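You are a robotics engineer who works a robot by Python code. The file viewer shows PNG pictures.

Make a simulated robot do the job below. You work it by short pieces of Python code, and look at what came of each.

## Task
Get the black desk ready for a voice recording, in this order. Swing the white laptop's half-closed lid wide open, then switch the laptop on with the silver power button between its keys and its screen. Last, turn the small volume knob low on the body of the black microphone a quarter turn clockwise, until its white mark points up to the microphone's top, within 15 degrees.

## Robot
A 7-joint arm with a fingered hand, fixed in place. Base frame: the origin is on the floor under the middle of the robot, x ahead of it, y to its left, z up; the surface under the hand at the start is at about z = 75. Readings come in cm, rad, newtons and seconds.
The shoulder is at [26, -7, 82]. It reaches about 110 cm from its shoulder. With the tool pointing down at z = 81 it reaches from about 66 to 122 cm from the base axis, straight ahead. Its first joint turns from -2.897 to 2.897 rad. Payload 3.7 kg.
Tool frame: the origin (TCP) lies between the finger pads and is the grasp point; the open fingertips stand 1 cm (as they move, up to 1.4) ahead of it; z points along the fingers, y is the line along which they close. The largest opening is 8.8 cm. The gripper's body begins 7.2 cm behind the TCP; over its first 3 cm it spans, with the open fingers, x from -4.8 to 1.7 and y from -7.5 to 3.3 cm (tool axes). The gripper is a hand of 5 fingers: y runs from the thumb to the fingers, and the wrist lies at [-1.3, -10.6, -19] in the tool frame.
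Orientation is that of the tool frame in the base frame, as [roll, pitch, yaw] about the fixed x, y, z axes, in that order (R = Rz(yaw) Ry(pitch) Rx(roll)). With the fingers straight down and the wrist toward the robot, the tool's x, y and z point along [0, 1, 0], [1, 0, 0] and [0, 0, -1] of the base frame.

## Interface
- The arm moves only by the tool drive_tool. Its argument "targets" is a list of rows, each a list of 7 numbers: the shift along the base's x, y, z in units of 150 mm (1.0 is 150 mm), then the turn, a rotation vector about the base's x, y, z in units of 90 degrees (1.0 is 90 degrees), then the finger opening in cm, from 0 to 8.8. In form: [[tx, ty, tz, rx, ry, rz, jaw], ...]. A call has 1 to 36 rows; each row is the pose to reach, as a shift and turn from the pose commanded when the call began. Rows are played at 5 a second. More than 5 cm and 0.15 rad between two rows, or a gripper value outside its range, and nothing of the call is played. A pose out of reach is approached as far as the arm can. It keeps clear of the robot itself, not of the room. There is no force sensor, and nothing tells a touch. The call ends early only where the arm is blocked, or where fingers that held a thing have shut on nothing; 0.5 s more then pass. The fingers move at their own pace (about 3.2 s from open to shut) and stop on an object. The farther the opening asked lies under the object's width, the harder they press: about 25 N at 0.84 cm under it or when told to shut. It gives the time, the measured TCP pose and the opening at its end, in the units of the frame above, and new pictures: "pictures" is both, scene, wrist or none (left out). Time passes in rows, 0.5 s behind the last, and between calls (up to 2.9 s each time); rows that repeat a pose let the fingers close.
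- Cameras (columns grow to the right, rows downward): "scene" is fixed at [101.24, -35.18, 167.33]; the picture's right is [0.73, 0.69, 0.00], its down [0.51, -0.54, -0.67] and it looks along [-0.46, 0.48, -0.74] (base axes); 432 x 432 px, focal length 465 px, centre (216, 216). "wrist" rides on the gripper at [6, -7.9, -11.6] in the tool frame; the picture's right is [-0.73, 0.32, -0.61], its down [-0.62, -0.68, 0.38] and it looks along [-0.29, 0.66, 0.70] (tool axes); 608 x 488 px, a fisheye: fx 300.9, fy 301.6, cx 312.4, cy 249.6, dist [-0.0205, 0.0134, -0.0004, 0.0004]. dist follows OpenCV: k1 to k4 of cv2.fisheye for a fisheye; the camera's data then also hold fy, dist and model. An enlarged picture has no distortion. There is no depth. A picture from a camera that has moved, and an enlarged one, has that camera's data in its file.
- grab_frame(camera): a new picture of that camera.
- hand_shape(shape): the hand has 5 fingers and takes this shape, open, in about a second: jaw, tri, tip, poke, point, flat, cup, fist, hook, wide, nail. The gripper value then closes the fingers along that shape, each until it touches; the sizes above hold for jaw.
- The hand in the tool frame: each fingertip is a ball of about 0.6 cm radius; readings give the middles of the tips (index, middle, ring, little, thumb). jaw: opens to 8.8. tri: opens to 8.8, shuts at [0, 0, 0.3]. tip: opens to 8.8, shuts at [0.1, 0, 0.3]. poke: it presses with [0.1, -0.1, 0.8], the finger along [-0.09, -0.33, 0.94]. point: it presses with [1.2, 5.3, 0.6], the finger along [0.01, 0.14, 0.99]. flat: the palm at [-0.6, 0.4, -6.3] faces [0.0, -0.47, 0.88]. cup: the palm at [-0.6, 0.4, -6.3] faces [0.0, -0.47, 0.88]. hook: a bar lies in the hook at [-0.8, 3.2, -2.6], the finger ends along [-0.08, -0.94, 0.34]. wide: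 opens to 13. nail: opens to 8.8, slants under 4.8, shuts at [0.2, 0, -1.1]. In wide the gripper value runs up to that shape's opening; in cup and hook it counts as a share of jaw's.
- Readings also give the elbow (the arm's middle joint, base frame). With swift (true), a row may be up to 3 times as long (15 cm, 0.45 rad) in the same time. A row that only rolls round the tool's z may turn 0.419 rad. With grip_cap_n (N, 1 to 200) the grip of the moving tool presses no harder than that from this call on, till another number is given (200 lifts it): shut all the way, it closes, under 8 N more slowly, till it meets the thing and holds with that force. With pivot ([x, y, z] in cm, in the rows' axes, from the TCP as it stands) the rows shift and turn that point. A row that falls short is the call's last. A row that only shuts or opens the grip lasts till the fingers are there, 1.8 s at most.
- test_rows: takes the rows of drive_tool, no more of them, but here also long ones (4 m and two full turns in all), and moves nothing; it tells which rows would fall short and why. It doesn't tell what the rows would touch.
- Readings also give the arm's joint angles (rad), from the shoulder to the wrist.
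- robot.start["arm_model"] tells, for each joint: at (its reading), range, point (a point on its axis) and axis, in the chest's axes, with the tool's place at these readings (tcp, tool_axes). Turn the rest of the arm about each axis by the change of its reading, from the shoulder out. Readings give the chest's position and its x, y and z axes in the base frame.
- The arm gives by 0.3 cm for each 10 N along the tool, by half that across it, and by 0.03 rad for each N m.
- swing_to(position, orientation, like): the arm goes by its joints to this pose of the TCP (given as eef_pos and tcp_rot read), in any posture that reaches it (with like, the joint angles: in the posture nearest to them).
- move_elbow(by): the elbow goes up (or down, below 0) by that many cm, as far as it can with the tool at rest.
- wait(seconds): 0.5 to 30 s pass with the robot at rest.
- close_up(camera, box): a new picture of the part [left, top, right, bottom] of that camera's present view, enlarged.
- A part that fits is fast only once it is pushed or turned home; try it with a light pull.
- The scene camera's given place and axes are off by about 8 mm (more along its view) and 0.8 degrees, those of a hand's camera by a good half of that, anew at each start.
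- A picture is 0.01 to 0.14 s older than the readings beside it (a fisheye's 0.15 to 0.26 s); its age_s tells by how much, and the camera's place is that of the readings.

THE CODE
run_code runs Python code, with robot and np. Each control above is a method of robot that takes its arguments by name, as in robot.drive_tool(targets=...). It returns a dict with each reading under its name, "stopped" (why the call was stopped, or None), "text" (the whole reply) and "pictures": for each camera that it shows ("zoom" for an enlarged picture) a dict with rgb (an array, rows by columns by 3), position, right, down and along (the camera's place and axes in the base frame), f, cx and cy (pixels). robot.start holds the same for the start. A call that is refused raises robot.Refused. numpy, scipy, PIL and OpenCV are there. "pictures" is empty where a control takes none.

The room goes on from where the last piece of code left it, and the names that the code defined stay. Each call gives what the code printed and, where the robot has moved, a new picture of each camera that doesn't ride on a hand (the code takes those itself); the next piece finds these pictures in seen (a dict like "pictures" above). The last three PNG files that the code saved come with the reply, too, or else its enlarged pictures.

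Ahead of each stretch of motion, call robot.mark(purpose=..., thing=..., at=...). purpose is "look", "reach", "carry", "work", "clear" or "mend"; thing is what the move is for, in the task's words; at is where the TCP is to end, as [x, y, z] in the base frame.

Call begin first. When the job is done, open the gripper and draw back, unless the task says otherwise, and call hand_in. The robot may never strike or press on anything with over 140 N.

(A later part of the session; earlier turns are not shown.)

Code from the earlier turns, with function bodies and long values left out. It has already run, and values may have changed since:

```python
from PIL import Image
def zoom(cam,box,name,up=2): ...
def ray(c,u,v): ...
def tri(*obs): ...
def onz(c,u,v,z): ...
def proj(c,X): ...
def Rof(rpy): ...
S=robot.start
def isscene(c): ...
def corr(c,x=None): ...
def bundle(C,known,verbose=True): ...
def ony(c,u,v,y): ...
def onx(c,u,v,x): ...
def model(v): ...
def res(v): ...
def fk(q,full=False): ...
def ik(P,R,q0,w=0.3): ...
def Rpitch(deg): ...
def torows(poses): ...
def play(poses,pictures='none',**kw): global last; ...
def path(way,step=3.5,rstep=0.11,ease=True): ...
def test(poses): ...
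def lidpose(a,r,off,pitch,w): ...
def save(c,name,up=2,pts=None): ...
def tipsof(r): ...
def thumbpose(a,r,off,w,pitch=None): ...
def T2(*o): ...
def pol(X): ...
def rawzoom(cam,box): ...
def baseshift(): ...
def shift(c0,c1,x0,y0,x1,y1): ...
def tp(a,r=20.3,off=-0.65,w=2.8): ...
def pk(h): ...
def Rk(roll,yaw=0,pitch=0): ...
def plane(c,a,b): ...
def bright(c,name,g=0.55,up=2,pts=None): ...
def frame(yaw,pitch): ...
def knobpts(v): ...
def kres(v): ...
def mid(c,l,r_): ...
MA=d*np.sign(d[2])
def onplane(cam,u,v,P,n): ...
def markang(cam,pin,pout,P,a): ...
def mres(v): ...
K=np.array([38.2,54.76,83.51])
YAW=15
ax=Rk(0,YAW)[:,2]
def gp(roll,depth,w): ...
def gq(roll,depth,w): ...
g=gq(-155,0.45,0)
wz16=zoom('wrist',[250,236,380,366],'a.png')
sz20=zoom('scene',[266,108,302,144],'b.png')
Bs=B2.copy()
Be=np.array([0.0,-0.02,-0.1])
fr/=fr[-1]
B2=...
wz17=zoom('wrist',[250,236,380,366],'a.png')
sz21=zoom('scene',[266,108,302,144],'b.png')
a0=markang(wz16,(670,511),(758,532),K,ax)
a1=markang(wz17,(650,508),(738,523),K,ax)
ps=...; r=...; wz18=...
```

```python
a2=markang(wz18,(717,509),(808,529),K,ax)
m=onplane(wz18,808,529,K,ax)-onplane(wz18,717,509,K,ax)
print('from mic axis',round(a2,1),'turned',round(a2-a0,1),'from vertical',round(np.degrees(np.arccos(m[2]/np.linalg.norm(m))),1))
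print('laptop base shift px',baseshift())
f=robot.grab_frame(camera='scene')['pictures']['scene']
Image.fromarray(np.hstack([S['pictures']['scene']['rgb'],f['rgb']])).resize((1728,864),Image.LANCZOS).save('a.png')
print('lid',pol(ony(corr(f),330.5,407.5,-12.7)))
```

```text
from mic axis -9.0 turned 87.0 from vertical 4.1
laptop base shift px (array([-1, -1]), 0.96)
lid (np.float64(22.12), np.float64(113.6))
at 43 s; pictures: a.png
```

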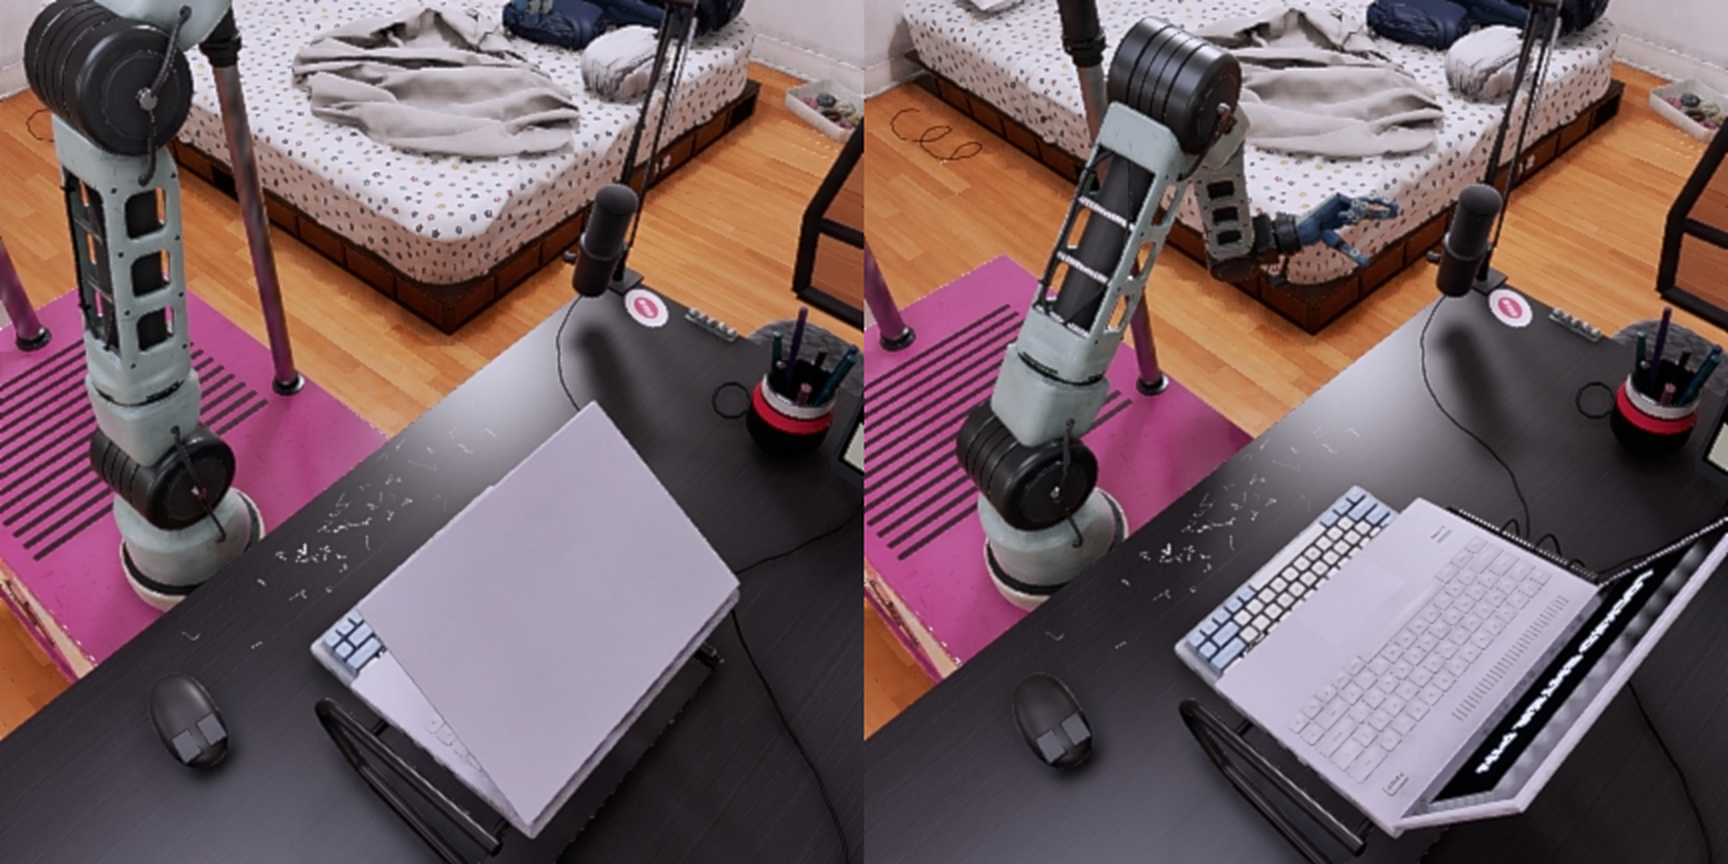

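Request:
hand_in()

```text
Handed in.
```

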